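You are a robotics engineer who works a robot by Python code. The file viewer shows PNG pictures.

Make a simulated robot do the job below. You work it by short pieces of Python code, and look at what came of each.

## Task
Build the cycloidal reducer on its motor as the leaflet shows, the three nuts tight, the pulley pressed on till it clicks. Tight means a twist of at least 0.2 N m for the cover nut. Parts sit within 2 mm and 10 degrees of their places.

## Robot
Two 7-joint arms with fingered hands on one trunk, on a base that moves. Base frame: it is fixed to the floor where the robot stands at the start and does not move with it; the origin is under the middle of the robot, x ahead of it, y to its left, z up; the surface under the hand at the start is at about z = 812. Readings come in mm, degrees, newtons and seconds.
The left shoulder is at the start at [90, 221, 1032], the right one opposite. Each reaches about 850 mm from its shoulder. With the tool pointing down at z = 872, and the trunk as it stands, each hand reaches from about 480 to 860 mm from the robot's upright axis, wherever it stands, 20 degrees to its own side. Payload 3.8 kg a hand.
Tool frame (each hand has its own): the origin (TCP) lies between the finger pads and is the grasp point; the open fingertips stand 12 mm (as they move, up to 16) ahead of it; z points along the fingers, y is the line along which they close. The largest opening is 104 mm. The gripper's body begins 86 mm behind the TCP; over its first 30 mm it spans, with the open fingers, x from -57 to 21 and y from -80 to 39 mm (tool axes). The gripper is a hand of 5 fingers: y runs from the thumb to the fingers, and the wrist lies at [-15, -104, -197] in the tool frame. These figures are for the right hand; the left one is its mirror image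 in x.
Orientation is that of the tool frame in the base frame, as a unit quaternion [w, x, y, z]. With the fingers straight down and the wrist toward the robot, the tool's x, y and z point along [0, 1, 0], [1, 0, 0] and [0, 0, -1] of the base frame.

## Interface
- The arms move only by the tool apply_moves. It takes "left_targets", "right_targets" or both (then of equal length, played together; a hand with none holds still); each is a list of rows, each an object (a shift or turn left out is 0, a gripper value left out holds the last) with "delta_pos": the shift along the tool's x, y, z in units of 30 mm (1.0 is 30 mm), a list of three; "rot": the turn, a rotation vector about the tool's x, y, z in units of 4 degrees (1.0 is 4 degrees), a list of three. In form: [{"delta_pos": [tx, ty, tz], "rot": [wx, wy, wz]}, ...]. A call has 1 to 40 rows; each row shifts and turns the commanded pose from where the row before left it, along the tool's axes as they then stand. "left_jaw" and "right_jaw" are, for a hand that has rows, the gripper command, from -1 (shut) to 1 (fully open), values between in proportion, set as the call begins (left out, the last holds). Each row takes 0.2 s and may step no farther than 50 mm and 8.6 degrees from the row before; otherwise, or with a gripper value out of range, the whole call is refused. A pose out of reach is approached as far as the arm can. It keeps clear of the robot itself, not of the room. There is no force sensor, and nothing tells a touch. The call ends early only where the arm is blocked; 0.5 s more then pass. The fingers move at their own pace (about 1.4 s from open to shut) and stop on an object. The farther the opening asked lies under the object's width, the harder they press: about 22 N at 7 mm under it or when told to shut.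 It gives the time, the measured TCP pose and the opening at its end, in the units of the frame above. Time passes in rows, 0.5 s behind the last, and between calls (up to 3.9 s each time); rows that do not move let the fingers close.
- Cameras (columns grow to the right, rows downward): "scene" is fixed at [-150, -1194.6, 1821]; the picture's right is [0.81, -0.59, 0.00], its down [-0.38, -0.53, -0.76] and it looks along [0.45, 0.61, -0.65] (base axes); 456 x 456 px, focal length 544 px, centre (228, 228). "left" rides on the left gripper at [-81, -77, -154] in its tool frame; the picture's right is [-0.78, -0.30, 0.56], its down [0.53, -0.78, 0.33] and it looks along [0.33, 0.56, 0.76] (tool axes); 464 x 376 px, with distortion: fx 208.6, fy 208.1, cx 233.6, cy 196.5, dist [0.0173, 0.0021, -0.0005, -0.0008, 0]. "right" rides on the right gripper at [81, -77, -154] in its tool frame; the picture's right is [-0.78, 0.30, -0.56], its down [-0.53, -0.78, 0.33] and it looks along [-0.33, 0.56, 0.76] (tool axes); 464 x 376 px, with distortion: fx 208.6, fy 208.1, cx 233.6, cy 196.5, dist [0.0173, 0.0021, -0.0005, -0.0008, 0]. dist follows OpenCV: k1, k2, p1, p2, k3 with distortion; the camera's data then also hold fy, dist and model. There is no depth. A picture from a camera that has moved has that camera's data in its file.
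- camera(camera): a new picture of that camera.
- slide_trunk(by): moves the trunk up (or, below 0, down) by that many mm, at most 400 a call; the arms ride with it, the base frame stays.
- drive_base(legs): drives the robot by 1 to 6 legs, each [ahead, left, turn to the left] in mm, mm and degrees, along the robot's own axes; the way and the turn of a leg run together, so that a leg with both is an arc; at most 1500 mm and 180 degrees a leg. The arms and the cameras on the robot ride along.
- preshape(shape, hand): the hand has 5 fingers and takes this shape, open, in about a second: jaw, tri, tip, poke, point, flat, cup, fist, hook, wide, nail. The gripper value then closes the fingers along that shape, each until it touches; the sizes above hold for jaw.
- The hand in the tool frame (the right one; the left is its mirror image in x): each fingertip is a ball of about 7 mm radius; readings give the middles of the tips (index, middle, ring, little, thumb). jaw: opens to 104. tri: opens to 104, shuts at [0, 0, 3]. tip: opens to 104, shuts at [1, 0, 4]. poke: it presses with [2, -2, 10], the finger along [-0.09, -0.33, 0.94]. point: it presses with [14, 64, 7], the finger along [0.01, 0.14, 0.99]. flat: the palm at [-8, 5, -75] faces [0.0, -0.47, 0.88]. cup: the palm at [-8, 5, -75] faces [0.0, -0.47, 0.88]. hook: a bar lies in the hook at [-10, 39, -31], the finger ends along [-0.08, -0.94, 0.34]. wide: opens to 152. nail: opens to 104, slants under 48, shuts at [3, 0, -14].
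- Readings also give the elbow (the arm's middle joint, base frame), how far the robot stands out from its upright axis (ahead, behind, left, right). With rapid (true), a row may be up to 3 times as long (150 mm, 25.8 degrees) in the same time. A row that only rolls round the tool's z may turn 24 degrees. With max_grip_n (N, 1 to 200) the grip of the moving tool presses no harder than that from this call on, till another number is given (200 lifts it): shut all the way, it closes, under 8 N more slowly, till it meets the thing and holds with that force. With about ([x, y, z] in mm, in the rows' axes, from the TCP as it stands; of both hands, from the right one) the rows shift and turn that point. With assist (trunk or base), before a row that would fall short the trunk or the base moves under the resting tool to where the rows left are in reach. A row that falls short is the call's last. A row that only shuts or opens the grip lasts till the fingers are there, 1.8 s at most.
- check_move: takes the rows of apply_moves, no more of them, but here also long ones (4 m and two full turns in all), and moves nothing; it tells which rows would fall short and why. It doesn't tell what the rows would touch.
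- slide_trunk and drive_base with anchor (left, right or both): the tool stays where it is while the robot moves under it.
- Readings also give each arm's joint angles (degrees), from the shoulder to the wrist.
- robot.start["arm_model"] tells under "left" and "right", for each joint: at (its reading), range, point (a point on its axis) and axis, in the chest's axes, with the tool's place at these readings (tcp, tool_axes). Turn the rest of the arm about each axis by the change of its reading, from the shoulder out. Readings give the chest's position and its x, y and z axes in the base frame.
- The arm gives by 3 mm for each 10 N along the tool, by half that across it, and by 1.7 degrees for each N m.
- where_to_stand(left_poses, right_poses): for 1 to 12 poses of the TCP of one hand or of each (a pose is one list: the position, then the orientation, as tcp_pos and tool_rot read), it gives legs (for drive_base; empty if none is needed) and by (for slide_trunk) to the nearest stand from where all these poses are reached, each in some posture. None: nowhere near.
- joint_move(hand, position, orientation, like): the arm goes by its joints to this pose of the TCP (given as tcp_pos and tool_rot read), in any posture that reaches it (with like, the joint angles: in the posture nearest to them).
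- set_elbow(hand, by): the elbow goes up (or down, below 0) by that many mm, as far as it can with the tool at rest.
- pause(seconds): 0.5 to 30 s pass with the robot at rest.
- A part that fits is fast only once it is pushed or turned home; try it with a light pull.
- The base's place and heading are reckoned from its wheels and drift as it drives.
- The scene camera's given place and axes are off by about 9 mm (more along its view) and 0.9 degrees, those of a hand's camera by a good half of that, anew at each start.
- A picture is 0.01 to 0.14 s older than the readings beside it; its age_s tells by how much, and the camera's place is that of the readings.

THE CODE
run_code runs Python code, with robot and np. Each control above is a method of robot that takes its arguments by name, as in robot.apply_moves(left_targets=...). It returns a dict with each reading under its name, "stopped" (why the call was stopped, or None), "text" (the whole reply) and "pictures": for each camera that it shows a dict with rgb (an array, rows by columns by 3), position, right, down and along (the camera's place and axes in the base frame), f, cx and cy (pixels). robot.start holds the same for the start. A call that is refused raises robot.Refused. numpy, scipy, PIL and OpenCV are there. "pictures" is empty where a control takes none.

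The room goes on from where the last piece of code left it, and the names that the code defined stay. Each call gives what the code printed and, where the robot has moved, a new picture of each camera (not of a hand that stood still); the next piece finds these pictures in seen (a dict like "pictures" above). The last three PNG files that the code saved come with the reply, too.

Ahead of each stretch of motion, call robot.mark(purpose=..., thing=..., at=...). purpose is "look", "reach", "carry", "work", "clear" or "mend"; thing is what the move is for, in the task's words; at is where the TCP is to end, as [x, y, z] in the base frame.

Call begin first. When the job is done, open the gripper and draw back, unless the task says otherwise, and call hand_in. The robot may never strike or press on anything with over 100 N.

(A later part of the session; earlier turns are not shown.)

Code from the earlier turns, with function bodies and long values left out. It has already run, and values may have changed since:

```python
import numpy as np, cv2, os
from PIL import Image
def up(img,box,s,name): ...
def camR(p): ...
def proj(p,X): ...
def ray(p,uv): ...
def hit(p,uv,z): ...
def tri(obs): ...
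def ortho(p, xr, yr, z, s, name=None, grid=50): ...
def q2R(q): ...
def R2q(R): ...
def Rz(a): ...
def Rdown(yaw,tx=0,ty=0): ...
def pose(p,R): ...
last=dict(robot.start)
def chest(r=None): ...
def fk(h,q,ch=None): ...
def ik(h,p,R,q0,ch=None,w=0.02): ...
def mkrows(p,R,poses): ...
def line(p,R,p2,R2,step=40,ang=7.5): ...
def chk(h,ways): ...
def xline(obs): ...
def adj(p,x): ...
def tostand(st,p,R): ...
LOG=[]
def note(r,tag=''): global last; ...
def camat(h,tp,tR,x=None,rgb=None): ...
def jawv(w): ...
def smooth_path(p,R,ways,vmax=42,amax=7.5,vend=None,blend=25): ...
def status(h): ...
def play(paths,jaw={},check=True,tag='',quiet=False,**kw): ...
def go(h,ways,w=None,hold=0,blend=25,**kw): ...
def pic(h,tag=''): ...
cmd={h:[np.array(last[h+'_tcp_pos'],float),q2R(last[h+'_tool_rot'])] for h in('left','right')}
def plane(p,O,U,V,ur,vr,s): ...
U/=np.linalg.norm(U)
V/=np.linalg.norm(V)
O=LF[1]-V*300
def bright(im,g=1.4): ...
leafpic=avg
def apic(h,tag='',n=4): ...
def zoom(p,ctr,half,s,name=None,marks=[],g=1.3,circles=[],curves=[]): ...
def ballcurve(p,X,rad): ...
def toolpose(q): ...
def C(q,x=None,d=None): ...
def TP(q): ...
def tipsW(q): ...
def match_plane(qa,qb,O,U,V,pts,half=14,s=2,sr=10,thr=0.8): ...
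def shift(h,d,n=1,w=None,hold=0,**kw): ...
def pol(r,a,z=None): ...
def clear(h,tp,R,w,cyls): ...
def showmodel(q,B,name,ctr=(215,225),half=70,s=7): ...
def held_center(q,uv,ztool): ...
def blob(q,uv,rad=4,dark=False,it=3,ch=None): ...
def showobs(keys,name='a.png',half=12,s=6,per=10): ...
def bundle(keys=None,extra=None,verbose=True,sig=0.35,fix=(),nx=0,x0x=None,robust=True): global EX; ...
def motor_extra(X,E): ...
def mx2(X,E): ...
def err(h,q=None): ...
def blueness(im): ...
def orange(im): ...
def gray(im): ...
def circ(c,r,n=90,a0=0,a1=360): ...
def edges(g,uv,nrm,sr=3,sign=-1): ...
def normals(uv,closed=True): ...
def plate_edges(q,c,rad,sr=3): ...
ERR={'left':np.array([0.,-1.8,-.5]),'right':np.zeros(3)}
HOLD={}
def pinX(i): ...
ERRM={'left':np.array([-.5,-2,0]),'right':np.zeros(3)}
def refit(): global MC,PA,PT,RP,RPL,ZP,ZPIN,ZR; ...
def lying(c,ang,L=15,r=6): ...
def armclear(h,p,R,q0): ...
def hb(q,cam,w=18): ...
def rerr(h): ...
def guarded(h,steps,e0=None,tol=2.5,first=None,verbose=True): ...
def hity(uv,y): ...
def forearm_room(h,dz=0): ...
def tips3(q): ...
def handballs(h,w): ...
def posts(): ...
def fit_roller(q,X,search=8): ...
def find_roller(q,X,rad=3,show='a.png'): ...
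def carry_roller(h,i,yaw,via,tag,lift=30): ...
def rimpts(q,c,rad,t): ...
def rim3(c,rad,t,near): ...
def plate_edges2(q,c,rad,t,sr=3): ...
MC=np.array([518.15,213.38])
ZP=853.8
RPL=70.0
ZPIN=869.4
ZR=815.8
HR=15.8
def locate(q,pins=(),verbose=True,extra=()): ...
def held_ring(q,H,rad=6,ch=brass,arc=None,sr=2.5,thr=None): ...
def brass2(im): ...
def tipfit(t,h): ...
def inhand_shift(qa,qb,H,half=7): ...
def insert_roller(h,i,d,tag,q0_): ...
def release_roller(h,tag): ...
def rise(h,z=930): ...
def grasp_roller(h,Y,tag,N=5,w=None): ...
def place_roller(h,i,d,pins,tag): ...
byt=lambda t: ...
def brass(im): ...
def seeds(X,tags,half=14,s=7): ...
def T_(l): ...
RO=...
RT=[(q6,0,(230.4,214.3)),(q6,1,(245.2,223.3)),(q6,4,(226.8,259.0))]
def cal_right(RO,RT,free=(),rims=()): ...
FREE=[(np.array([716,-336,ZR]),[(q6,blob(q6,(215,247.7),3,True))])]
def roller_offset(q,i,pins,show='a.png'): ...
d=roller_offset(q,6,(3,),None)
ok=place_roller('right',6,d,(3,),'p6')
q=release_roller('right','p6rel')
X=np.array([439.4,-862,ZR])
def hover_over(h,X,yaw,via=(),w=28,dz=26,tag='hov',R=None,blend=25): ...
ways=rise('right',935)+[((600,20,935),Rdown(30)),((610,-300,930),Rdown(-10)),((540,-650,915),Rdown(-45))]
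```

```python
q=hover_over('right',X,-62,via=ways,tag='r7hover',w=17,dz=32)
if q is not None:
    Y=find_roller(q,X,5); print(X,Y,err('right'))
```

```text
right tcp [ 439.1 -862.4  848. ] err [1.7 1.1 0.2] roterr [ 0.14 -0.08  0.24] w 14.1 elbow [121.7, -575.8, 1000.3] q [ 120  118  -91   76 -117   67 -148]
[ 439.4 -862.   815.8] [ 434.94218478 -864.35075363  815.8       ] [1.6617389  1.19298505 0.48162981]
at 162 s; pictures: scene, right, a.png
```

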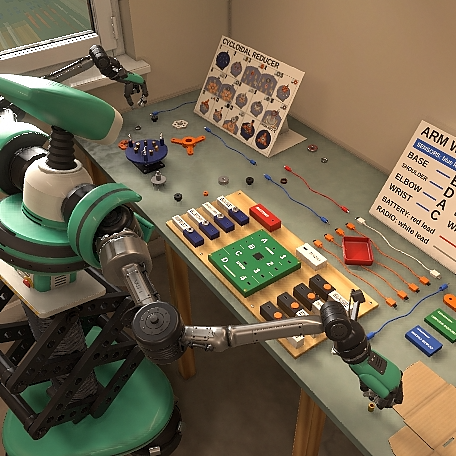

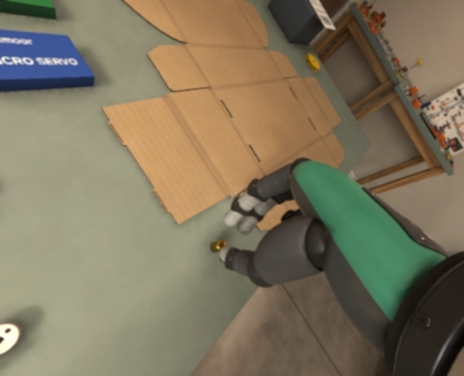

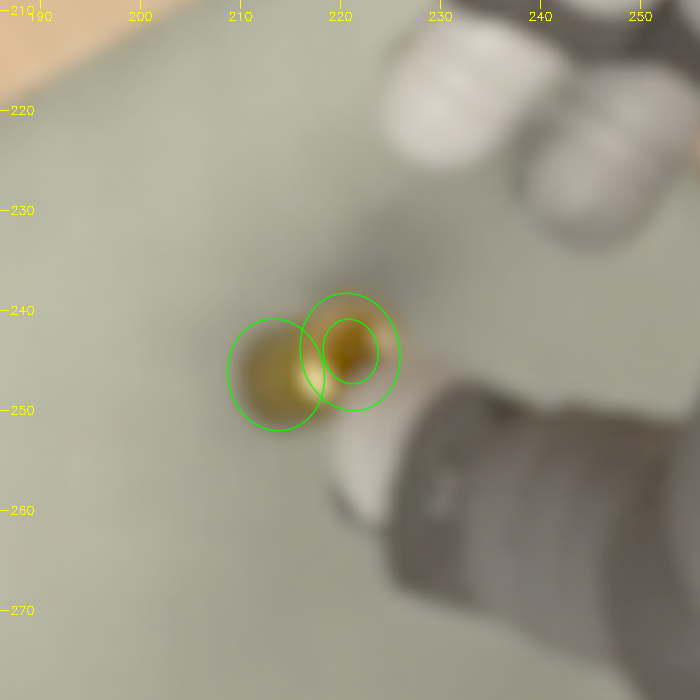

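```python
ok=grasp_roller('right',Y,'r7',w=27,N=4.5); print(ok)
if ok:
    HOLD['right'][:2]+=[.3,-.3]; ERRM['right']=np.array([2.5,1.2,0.])
    q=carry_roller('right',3,38,[((540,-650,905),Rdown(-45)),((600,-300,915),Rdown(-10)),((570,20,930),Rdown(25))],'p3')
    if q is not None: d=roller_offset(q,3,())
```

```text
right tcp [ 434.  -862.9  814.8] err [0.5 1.8 0.3] roterr [ 0.14 -0.08  0.24] w 23.1 elbow [114.4, -577.6, 997.3] q [ 120  120  -96   77 -117   61 -147]
offset before closing [ 0.3 -0.   0.3]
right tcp [ 434.2 -862.8  815.1] err [0.7 1.9 0.6] roterr [ 0.14 -0.08  0.24] w 3.5 elbow [114.4, -577.6, 997.3] q [ 120  120  -96   77 -117   61 -147]
ring [-2.09  1.99 -0.98] 0.12 tipfit [-0.96  0.05 11.61] tips [9.0, 6.0, 4.8] [-8.7, 8.7, 3.8] [0.2, -11.5, 3.0]
False
at 165 s; pictures: scene, right, b.png
```

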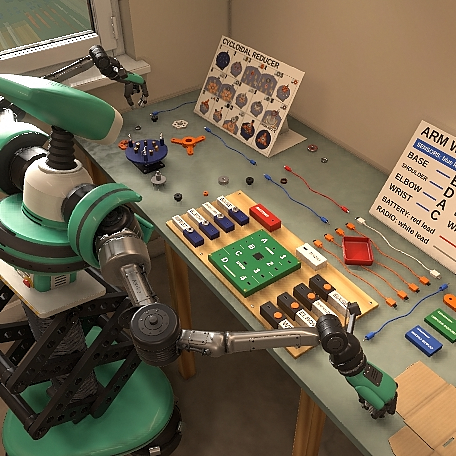

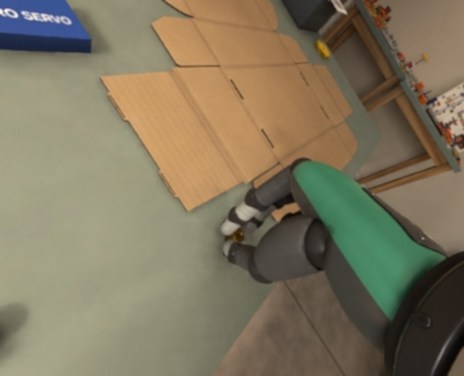

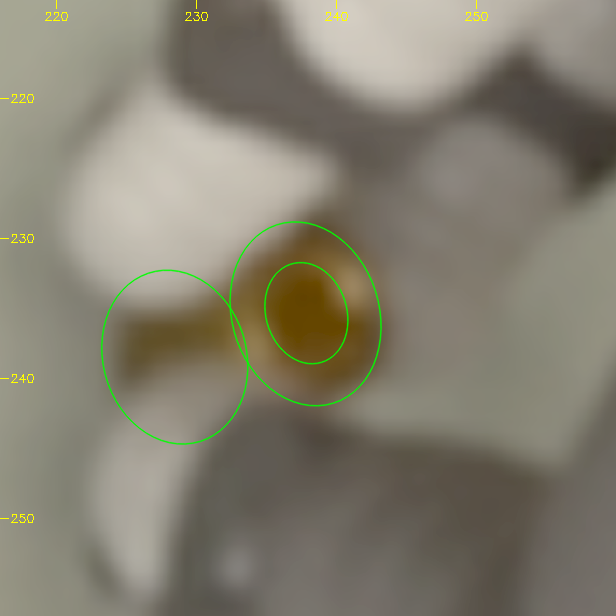

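```python
HOLD['right']=np.array([-1.5,0.8,-1.0]); ERRM['right']=np.array([2.5,1.2,0.])
q=carry_roller('right',3,38,[((540,-650,905),Rdown(-45)),((600,-300,915),Rdown(-10)),((570,20,930),Rdown(25))],'p3')
d=roller_offset(q,3,())
```

```text
right tcp [490.3 193.5 891.9] err [3.1 1.5 1.7] roterr [ 0.26  0.   -0.1 ] w 1.8 elbow [453.8, -212.4, 1085.2] q [ 116   -1  -90   91 -114   74 -111]
ring [-2.19  0.28 -1.  ] tips [-1.050e+00  1.000e-02  1.158e+01] bore [-1.04  1.06 -1.  ] loc [-0.3  1.5  0.   0.2  0.   0. ] | to pin [ 0.61 -1.41 -7.29]
at 172 s; pictures: scene, right, a.png
```

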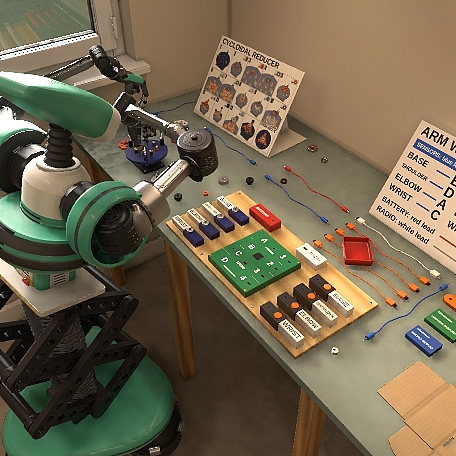

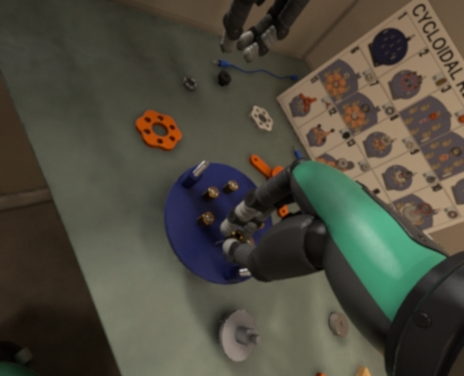

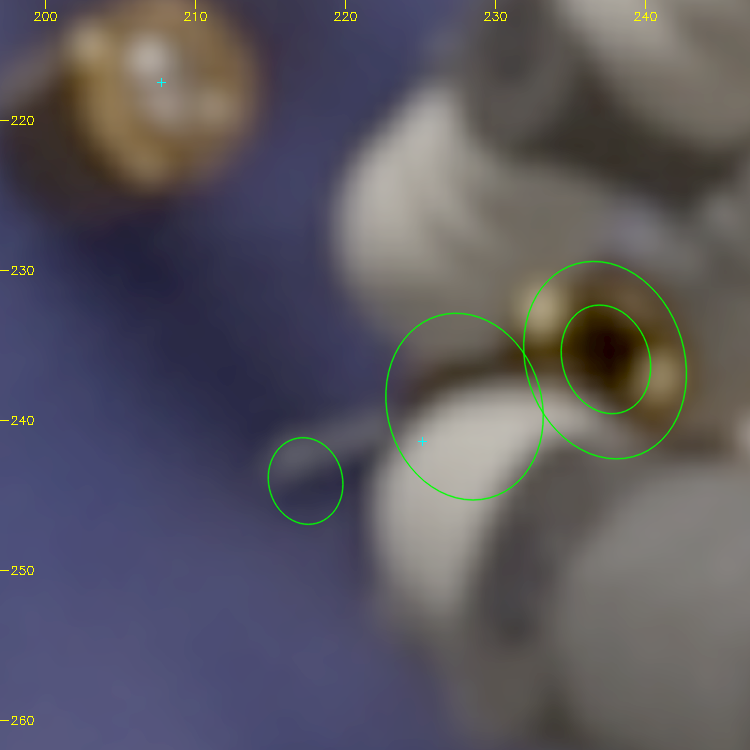

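```python
ok=place_roller('right',3,d,(),'p3'); print(ok)
```

```text
ring [-2.14  0.52 -1.  ] tips [-1.050e+00  1.000e-02  1.158e+01] bore [-1.06  1.07 -1.  ] loc [ 0.1  0.5 -0.4  0.1 -0.   0. ] | to pin [ 0.4   0.62 -2.03]
started: in-hand shift px [-0.2 -0.2] 0.98 bottom-pin [-0.9 -0.3 -2.3] err [1.7 1.  2.8]
down: in-hand shift px [-0.6 -0.2] 0.93 bottom-pin [-0.7 -0.5 -9.9] err [1.5 1.3 1.9]
True
at 175 s; pictures: scene, right, b.png, a.png
```

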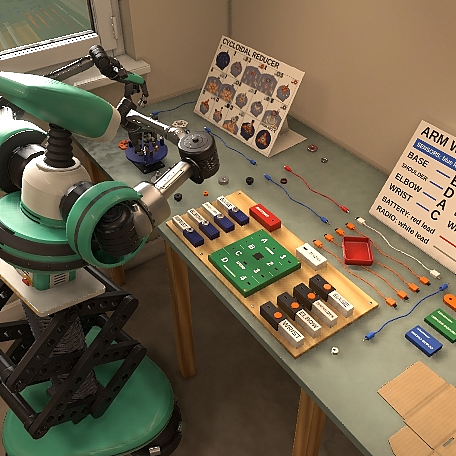

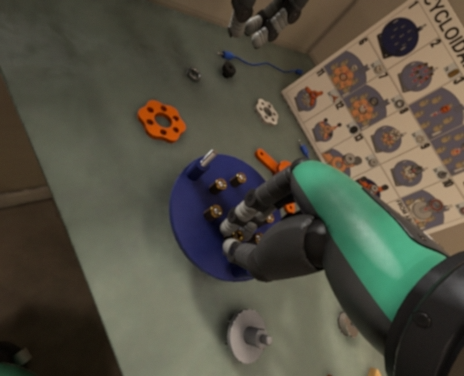

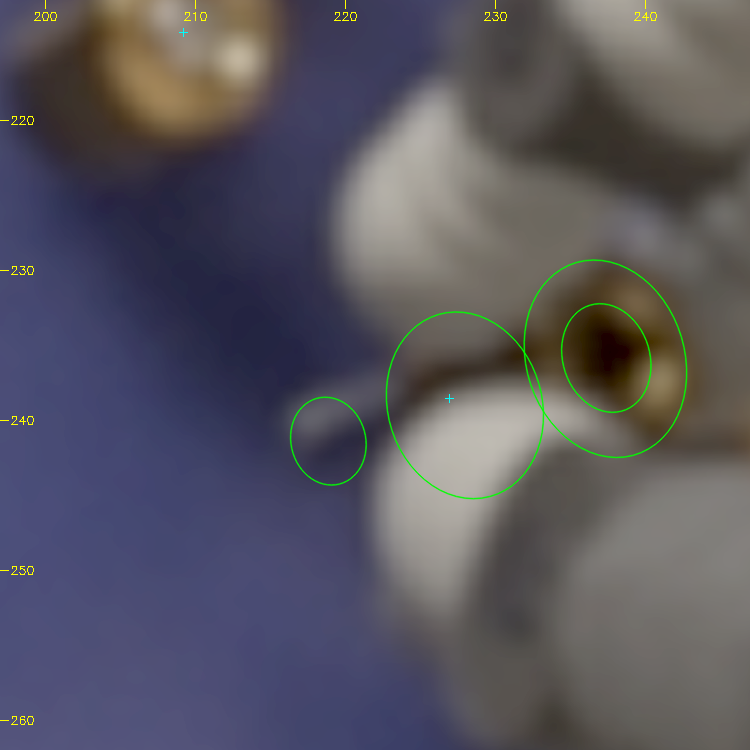

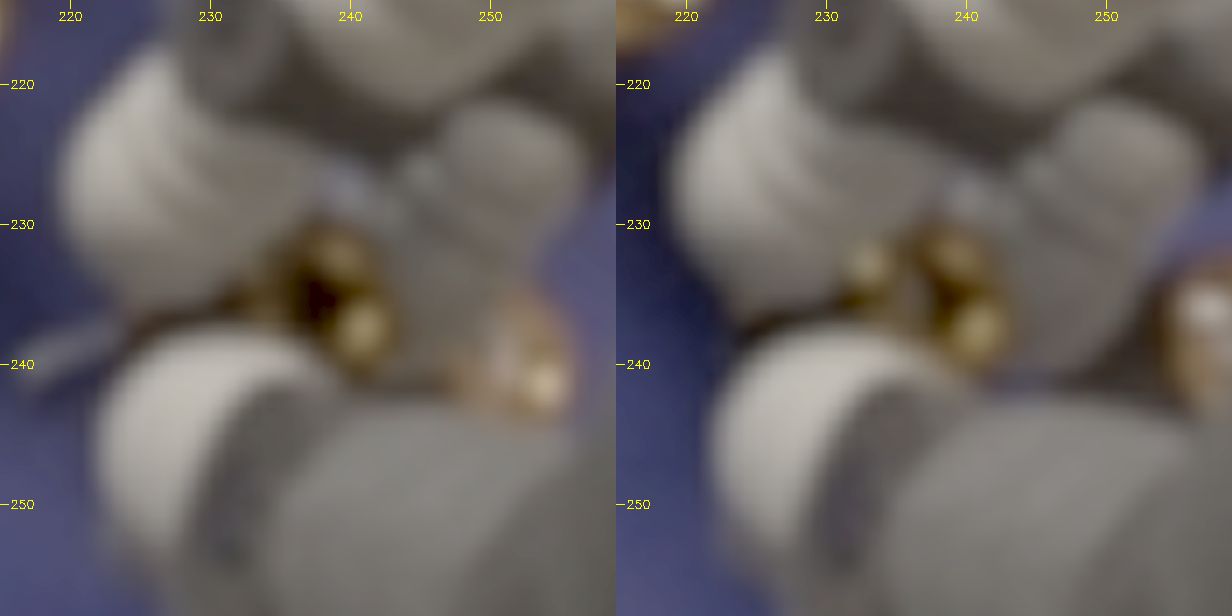

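```python
q=release_roller('right','p3rel'); done=set(range(7))
def patch(a,X,half,s,g=1.4):
    im=ortho(C(a),(X[0]-half,X[0]+half),(X[1]-half,X[1]+half),X[2],s,None,0)
    im=np.ascontiguousarray((255*(im/255.)**(1/g)).astype(np.uint8)); return im
def sheet(ims,labels,name,per=6,cross=True):
    out=[]
    for im,l in zip(ims,labels):
        im=im.copy(); cv2.putText(im,l,(4,16),0,.5,(255,255,0),1)
        if cross: cv2.drawMarker(im,(im.shape[1]//2,im.shape[0]//2),(0,255,255),0,7)
        out.append(im)
    while len(out)%per: out.append(out[0]*0)
    Image.fromarray(np.vstack([np.hstack(out[i:i+per]) for i in range(0,len(out),per)])).save(name)
ps=[a for a in LOG if a['tag'] in('m2','m3','m4','p1','p1x','p1y','ly1','ly3','ly4','ly5','ly7','n1','e1','e2','p2','p2b','p1b','p1in2','p1rel','p0','p6')]
for a in ps: locate(a,verbose=False)
sheet([patch(a,np.r_[MC,ZPIN],8,16) for a in ps],[a['tag'] for a in ps],'a.png',per=6)
def vis(X,hand='left',maxd=330):
    out=[]
    for a in LOG:
        if a['hand']!=hand: continue
        c=C(a); uv=proj(c,X); dist=np.linalg.norm(c['position']-X)
        if 12<uv[0]<452 and 12<uv[1]<364 and dist<maxd: out.append((dist,a))
    return [a for _,a in sorted(out,key=lambda t:t[0])]
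X=np.array([582,-47,808.]); ps=vis(X)[:12]
sheet([patch(a,X,16,8) for a in ps],[a['tag'] for a in ps],'b.png',per=6)
zoom(q,(215,225),55,8,'c.png',g=1.6)
```

```text
at 176 s; pictures: scene, right, a.png, b.png, c.png
```

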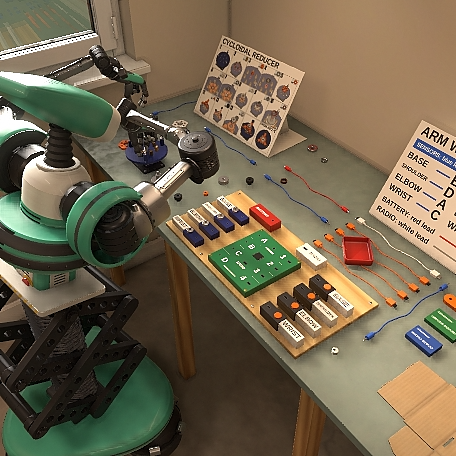

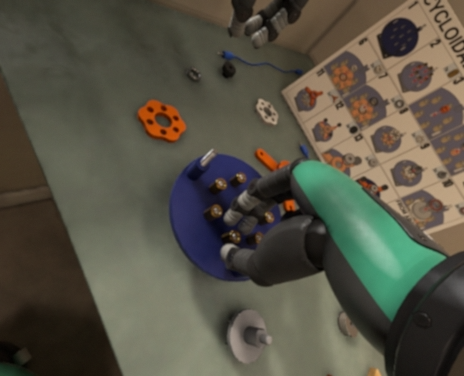

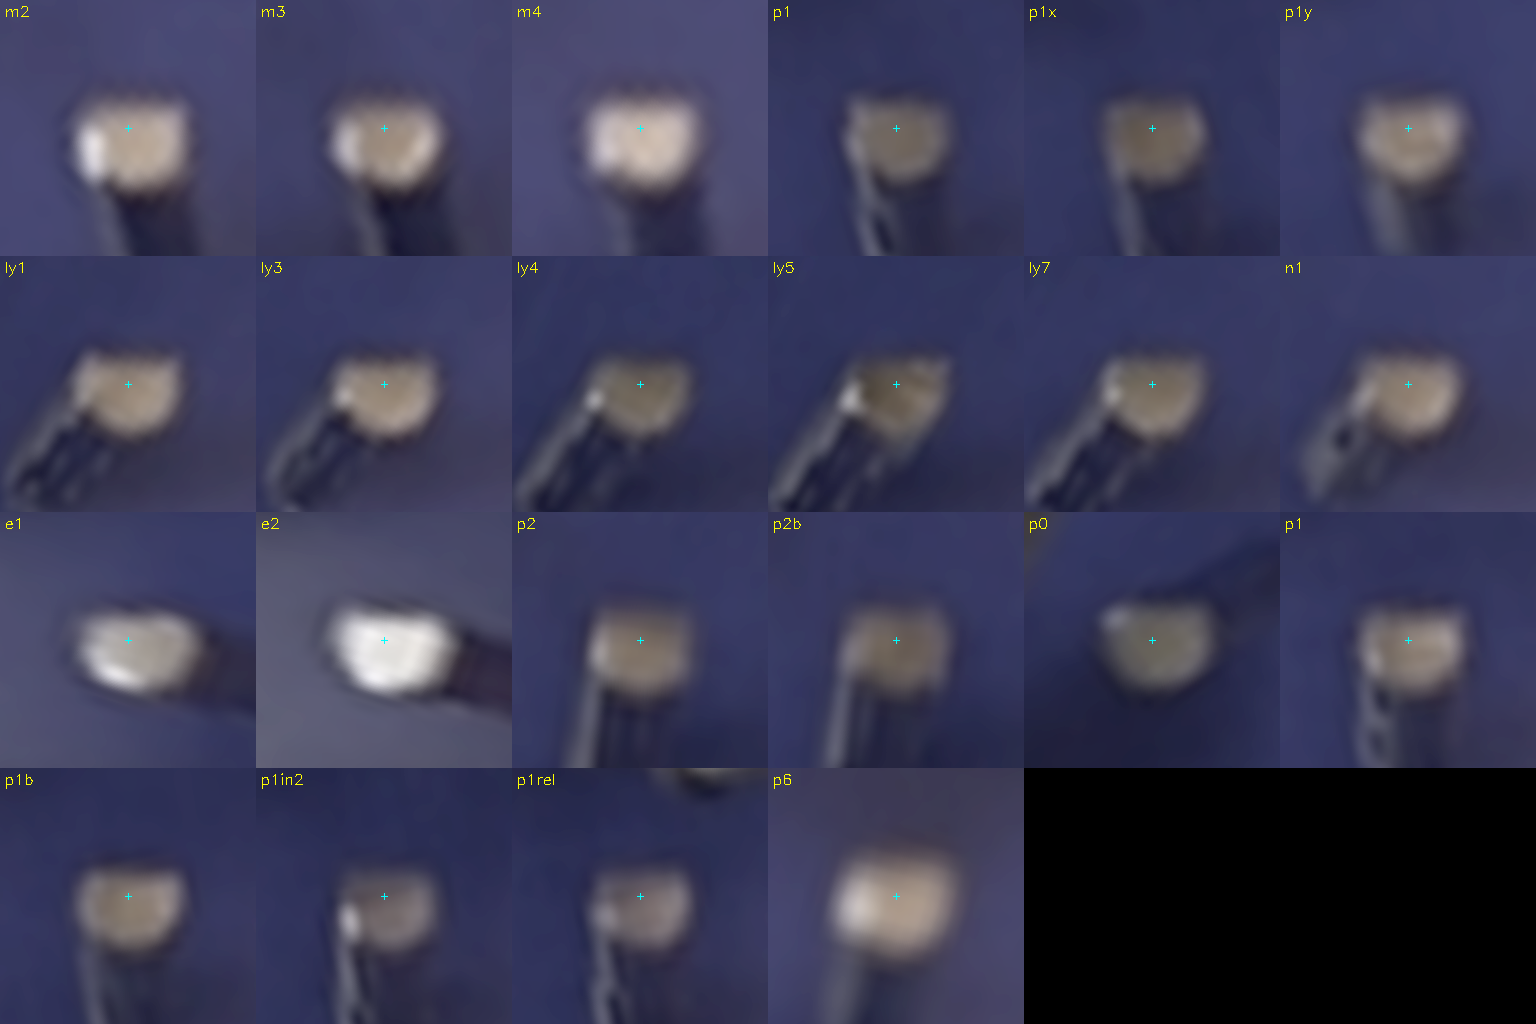

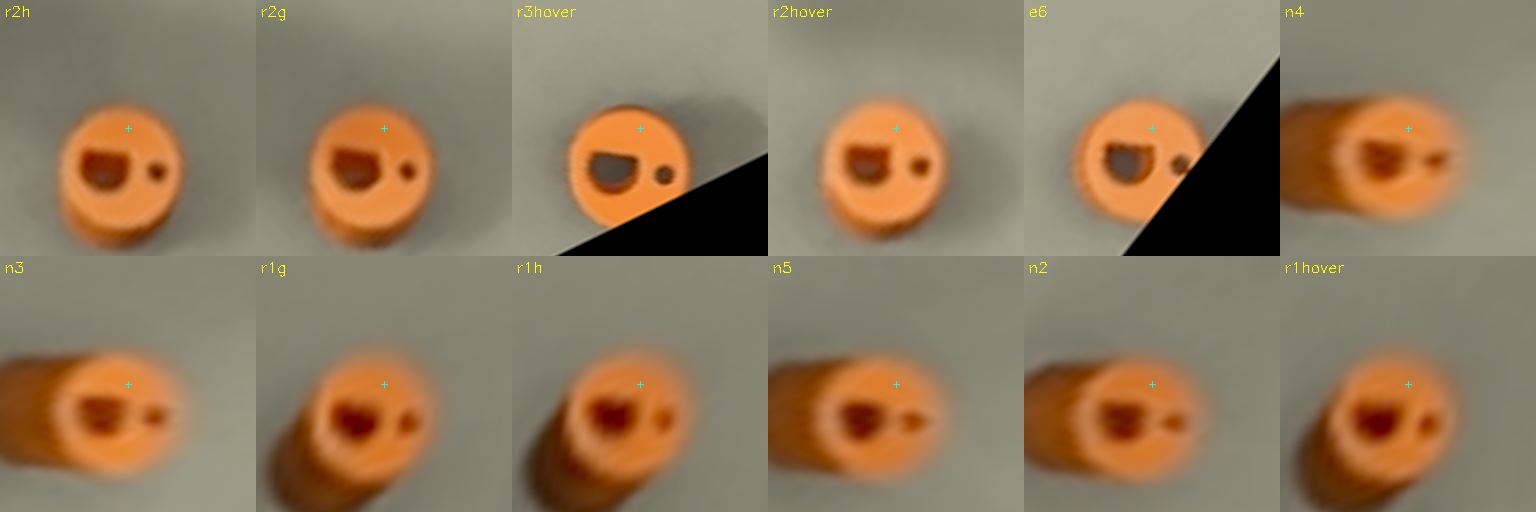

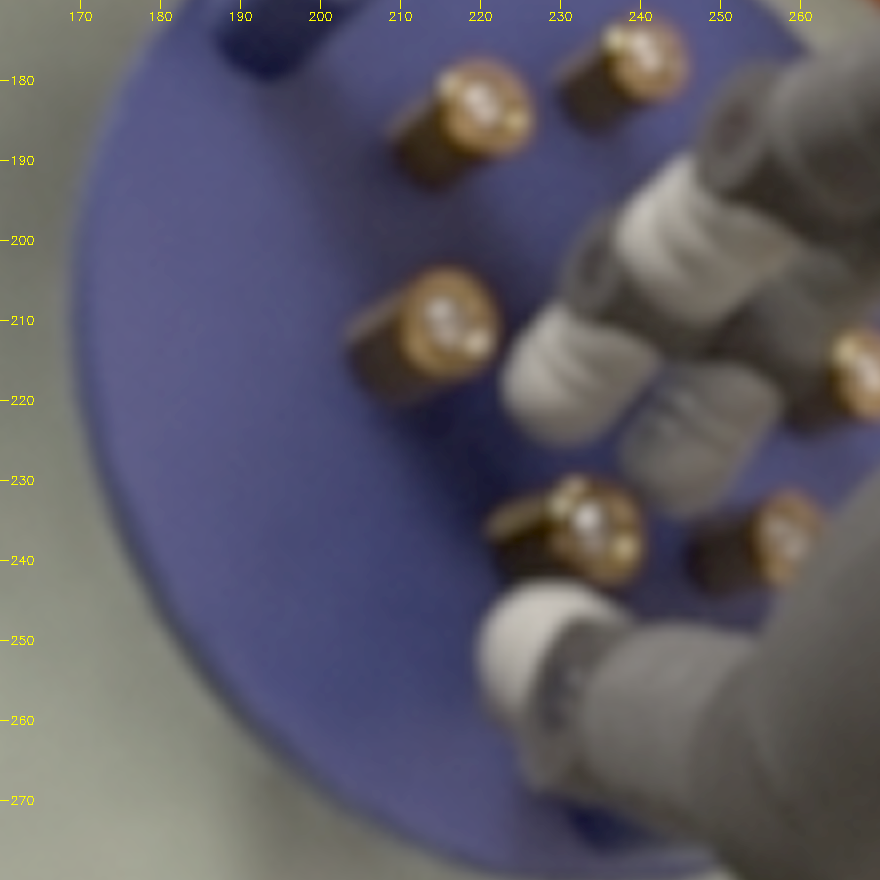

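```python
import inspect
print([(i,q['hand'][0],q['tag']) for i,q in enumerate(LOG)])
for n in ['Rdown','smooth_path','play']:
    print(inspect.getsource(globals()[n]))
sc=apic('scene'); Image.fromarray(cv2.resize(sc['rgb'],None,fx=2.2,fy=2.2,interpolation=cv2.INTER_CUBIC)).save('a.png')
X=np.array([577,-45.5,807.5])
L=vis(X,'left')[:6]+vis(X,'right')[:6]
sheet([patch(a,X,20,7) for a in L],[a['hand'][0]+' '+a['tag']+' %d'%np.linalg.norm(C(a)['position']-X) for a in L],'b.png',per=4)
print({k:v for k,v in last.items() if k not in('text',)})
```

```text
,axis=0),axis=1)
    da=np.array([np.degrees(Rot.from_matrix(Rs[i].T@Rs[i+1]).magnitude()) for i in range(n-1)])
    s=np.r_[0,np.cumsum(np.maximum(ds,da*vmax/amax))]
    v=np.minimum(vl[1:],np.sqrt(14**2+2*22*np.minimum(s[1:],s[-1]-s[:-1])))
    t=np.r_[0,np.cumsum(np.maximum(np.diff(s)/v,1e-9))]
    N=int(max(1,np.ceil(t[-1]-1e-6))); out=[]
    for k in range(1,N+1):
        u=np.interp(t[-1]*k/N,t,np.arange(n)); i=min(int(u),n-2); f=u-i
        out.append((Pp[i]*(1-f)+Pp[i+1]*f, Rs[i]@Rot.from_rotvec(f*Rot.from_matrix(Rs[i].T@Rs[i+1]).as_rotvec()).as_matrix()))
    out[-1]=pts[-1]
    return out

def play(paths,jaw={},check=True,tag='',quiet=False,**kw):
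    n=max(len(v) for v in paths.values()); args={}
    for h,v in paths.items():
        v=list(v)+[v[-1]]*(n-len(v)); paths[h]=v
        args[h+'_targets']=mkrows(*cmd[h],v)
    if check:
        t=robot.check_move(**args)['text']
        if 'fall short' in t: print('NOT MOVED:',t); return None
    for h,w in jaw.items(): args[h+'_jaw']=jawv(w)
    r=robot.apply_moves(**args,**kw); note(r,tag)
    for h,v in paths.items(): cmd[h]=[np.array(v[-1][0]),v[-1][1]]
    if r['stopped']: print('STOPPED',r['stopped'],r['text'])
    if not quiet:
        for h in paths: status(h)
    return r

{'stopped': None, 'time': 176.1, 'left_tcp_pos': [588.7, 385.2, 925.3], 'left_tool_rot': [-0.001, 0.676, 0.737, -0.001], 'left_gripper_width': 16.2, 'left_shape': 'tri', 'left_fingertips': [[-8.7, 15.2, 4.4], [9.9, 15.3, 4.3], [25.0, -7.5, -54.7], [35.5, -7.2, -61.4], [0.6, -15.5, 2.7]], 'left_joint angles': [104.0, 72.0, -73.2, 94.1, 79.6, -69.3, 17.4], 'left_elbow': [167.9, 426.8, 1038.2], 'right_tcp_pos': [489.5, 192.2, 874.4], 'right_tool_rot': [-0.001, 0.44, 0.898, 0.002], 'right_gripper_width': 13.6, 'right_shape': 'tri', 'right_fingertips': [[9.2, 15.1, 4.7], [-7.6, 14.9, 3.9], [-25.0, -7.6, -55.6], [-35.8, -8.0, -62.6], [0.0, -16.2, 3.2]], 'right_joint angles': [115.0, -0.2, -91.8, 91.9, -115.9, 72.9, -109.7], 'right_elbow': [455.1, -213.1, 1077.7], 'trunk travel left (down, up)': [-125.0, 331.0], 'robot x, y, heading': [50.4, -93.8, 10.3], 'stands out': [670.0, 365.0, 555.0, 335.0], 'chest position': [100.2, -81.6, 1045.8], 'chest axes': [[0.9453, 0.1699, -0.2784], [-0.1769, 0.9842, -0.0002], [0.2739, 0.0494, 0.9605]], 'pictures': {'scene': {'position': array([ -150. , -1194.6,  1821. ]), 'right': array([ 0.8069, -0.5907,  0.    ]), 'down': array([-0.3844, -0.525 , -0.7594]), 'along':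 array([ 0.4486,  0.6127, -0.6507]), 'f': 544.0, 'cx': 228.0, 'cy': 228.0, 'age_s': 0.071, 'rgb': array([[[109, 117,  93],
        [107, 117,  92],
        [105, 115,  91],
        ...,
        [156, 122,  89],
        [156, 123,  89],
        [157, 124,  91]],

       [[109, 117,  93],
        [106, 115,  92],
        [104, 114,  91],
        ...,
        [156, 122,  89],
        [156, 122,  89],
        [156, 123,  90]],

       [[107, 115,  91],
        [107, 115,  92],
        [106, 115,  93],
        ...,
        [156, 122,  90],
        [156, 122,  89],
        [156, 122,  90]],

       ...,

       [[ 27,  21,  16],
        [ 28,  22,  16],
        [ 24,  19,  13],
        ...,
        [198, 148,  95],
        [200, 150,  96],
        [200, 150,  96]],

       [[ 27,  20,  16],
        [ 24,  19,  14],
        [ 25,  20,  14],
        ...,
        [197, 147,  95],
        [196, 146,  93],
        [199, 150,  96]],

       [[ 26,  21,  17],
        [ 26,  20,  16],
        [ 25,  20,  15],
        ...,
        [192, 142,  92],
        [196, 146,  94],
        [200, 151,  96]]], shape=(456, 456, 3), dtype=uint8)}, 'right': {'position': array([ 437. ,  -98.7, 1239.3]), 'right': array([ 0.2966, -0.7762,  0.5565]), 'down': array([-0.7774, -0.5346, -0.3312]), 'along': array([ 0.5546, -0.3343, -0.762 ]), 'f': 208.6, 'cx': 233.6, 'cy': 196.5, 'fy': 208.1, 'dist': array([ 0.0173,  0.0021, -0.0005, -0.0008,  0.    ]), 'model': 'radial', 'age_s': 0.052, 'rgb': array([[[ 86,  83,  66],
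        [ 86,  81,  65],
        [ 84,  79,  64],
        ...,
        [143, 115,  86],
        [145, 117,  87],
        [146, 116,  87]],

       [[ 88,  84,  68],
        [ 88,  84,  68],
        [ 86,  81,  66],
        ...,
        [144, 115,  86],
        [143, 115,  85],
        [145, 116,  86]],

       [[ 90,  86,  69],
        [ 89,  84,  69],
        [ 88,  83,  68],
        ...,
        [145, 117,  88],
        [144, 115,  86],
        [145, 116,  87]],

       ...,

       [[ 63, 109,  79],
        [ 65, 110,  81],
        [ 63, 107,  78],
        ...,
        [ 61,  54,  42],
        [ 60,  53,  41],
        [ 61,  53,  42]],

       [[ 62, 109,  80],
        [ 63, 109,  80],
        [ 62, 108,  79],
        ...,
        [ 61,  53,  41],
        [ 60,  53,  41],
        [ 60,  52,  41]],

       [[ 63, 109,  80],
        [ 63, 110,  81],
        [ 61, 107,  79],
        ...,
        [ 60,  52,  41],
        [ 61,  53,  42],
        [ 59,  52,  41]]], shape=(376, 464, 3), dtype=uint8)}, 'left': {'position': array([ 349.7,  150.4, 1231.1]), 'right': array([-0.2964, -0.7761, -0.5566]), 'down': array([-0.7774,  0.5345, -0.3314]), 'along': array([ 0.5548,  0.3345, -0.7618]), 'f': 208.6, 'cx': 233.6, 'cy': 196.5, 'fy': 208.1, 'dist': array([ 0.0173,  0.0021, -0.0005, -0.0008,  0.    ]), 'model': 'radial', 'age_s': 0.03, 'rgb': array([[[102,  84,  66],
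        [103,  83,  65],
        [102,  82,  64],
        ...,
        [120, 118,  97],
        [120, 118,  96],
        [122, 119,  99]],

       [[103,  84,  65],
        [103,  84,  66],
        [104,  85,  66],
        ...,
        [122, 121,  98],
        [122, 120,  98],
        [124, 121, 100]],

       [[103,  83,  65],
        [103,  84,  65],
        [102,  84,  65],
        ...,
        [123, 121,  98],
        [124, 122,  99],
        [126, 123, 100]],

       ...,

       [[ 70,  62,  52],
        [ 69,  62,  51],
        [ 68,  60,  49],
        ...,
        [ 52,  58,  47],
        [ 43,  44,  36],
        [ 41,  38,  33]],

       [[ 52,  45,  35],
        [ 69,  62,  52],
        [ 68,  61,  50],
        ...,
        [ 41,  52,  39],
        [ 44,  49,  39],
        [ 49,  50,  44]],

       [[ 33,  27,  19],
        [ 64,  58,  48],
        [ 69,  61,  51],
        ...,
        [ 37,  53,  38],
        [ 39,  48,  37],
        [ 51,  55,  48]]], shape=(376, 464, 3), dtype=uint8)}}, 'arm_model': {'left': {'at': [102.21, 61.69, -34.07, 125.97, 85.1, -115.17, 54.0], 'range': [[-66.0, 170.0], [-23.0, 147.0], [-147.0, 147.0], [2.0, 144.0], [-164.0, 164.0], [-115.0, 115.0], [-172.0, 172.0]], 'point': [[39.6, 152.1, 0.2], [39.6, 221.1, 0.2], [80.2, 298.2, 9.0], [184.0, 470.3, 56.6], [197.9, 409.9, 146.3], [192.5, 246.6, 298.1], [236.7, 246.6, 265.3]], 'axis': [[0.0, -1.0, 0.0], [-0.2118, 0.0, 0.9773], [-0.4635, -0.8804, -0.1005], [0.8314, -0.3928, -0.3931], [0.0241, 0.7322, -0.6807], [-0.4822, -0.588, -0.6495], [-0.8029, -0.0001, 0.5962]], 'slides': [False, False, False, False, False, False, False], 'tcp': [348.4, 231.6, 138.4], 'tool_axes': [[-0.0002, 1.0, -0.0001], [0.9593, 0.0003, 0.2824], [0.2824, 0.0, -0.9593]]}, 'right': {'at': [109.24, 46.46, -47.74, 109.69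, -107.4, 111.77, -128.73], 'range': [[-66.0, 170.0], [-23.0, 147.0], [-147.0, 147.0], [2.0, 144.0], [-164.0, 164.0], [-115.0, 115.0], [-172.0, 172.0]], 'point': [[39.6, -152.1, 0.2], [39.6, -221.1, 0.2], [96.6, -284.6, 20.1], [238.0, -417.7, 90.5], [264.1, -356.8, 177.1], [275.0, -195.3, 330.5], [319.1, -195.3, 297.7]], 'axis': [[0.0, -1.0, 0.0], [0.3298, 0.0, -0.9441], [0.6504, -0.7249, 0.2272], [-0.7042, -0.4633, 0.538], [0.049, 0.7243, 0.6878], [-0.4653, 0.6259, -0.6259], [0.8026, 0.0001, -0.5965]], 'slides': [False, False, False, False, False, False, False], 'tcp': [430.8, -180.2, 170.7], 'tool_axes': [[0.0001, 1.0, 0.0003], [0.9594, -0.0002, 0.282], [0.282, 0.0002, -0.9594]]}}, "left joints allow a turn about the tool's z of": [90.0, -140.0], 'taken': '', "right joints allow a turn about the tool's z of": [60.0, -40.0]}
at 176 s; pictures: a.png, b.png
```

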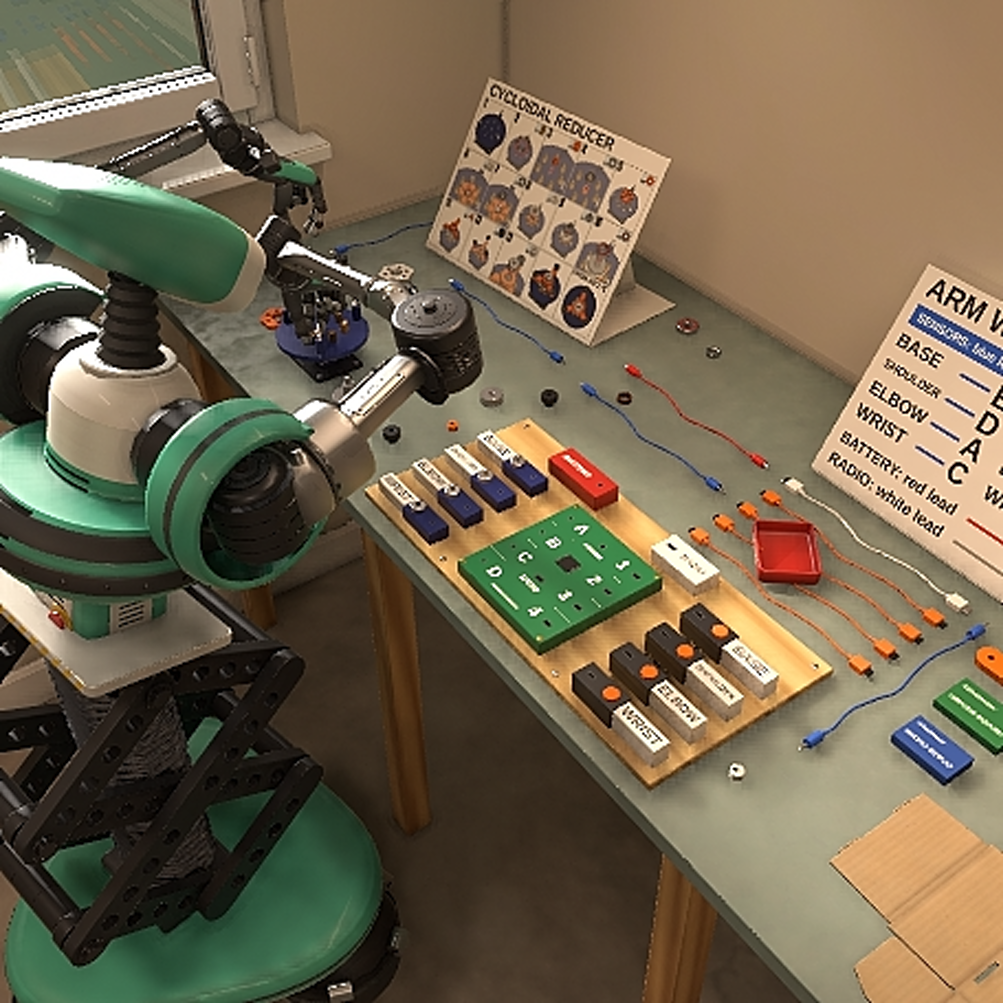

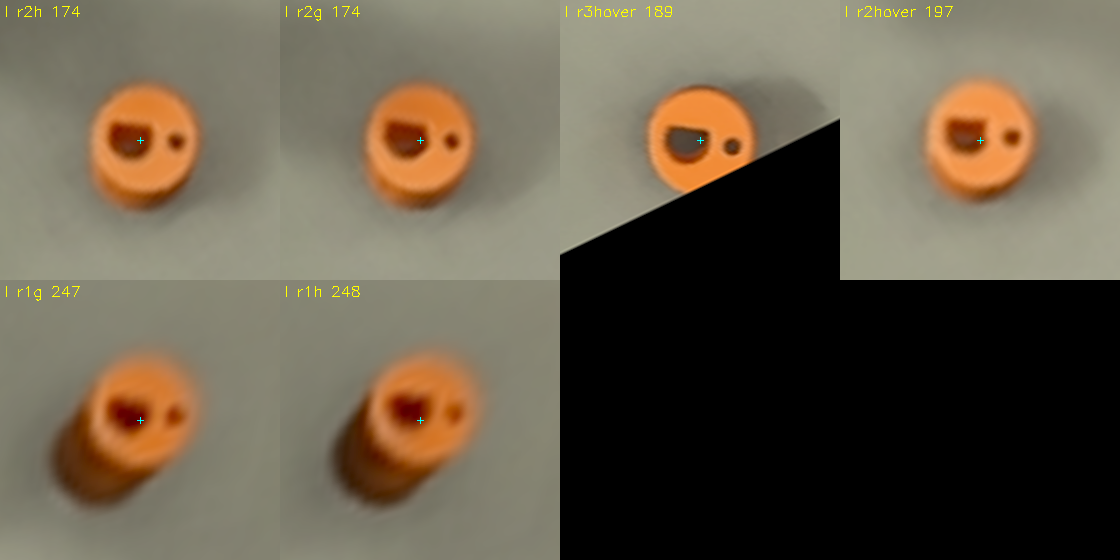

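```python
print([(i,q['hand'][0],q['tag']) for i,q in enumerate(LOG)])
Xl=np.array([900,190,950.])
L=[]
for i,a in enumerate(LOG):
    c=C(a); uv=proj(c,Xl)
    if 40<uv[0]<424 and 40<uv[1]<336: L.append((np.linalg.norm(c['position']-Xl).round(),i,a['hand'],a['tag'],uv.round()))
print(sorted(L,key=lambda t:t[0])[:10])
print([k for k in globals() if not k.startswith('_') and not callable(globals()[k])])
```

```text
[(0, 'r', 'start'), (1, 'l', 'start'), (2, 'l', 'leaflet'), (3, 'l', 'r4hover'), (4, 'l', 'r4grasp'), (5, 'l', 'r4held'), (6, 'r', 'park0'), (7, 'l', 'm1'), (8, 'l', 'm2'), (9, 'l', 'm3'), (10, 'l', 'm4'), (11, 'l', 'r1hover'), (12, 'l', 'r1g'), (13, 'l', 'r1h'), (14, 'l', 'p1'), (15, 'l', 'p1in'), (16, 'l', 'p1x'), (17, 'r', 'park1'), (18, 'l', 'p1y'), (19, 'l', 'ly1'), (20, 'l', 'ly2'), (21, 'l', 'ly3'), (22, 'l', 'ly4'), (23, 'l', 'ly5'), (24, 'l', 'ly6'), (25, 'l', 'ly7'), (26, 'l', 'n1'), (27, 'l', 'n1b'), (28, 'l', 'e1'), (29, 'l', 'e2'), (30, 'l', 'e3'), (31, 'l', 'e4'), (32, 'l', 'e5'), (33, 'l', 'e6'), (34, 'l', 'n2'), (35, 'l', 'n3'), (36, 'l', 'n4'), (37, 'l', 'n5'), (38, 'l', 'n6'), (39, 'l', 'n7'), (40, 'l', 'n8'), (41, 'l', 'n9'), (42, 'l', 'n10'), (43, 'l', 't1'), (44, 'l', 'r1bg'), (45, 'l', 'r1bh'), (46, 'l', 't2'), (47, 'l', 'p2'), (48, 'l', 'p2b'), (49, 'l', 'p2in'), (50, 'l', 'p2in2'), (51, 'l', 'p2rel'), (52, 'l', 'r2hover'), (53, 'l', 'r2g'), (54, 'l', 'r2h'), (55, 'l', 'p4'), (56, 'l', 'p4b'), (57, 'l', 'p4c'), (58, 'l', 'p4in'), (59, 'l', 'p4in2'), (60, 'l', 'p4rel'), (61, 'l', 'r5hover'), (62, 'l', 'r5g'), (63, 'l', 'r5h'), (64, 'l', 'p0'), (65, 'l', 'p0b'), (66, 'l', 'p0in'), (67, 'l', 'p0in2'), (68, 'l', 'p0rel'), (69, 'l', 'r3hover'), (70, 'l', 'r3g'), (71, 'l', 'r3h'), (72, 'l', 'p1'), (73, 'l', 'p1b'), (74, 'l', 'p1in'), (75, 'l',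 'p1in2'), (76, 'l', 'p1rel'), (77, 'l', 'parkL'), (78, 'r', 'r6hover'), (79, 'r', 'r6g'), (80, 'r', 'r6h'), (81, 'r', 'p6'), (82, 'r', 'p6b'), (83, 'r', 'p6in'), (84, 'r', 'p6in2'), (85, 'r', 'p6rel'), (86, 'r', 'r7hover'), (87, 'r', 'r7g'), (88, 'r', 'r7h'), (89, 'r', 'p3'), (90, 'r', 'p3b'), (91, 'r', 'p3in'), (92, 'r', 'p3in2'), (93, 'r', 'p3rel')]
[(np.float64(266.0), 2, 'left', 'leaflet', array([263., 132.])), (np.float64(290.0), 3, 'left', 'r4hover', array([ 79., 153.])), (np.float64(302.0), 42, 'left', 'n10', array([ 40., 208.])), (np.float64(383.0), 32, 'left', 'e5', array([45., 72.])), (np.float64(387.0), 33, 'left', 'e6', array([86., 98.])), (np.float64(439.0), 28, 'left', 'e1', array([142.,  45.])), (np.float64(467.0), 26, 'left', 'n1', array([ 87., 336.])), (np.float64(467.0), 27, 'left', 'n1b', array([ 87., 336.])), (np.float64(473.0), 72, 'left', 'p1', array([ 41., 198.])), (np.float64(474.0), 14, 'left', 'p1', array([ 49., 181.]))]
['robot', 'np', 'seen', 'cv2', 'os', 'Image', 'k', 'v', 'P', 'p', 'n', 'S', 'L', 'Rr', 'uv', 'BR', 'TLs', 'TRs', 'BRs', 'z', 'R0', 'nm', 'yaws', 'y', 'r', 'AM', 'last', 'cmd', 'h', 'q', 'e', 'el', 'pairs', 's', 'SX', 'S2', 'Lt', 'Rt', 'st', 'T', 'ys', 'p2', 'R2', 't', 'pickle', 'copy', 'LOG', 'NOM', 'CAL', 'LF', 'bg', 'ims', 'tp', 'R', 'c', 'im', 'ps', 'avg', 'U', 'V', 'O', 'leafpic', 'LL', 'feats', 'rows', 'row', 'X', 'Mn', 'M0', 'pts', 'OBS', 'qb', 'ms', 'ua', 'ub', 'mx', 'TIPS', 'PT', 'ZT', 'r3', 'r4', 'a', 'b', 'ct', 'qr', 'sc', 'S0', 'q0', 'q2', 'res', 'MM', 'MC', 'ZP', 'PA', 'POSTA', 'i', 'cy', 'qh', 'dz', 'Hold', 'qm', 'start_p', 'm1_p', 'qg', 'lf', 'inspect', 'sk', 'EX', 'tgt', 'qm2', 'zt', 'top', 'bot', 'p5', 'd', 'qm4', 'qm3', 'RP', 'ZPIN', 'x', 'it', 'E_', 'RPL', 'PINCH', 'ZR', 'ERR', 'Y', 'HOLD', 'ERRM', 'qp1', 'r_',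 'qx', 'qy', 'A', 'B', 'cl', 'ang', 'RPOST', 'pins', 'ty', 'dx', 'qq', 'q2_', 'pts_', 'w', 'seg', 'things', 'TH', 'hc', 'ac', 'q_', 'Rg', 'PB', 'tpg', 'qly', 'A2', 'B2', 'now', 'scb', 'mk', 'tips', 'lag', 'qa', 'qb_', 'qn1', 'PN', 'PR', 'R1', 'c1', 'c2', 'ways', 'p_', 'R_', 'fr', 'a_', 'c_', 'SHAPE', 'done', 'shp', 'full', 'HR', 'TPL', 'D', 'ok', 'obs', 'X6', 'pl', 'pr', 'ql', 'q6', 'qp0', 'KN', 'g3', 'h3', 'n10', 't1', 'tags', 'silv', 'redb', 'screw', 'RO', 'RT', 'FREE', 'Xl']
at 176 s; pictures: none, as the robot has not moved
```

```python
print(type(leafpic), O,U,V)
lp=leafpic if isinstance(leafpic,dict) else LOG[2]
Image.fromarray(cv2.resize(lp['rgb'],None,fx=2.5,fy=2.5,interpolation=cv2.INTER_CUBIC)).save('a.png')
print([f for f in os.listdir('.') if f.endswith('png')])
```

```text
<class 'dict'> [1005.09264297  394.93461822 1059.67866264] [ 0.05056797 -0.99871742 -0.0025284 ] [-0.56364214 -0.02644873 -0.82559554]
['a.png', 'c.png', 'b.png']
at 176 s; pictures: a.png
```

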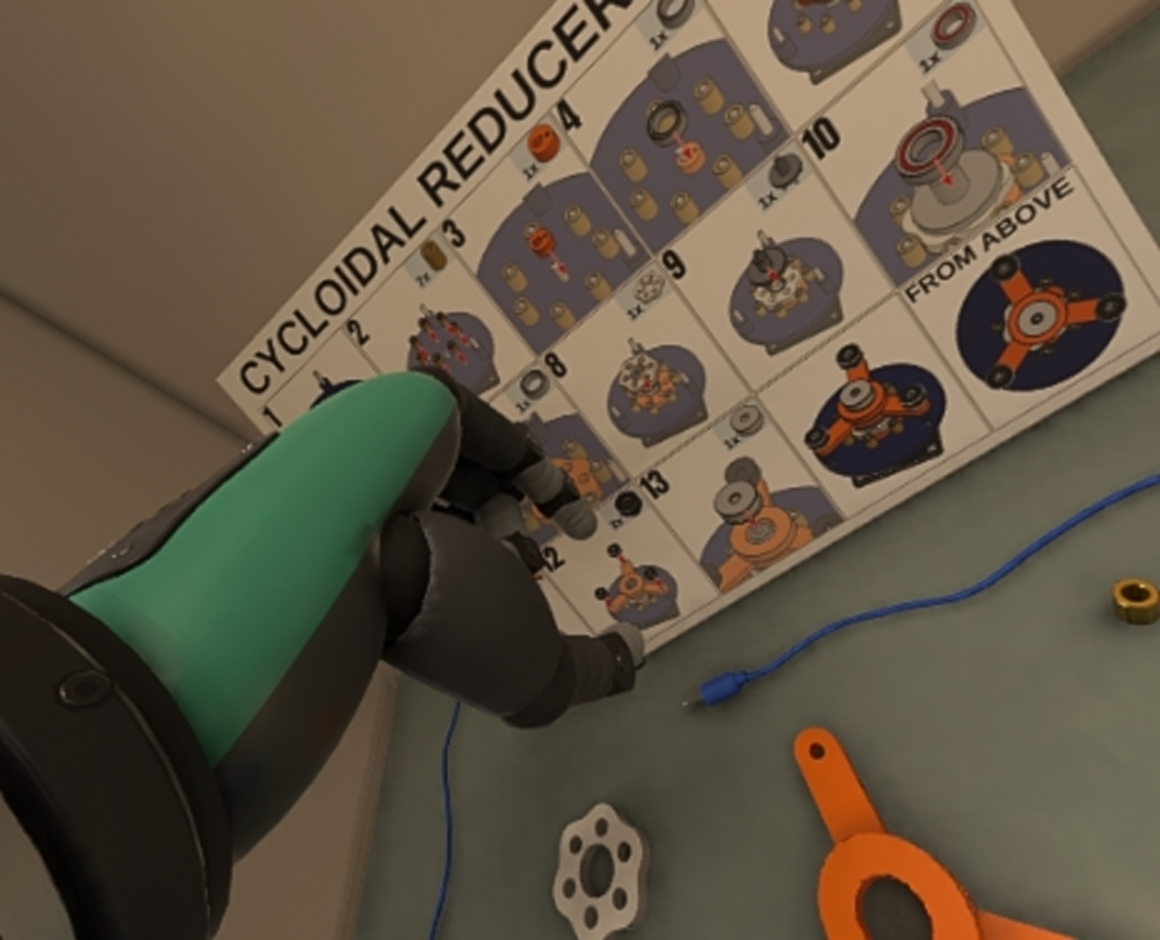

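```python
for i,nm in((2,'a.png'),(3,'b.png')):
    a=LOG[i]; im=plane(C(a),O,U,V,(-20,420),(0,330),3.2)
    im=(255*(im/255.)**(1/1.5)).astype(np.uint8); Image.fromarray(im).save(nm)
```

```text
at 176 s; pictures: a.png, b.png
```

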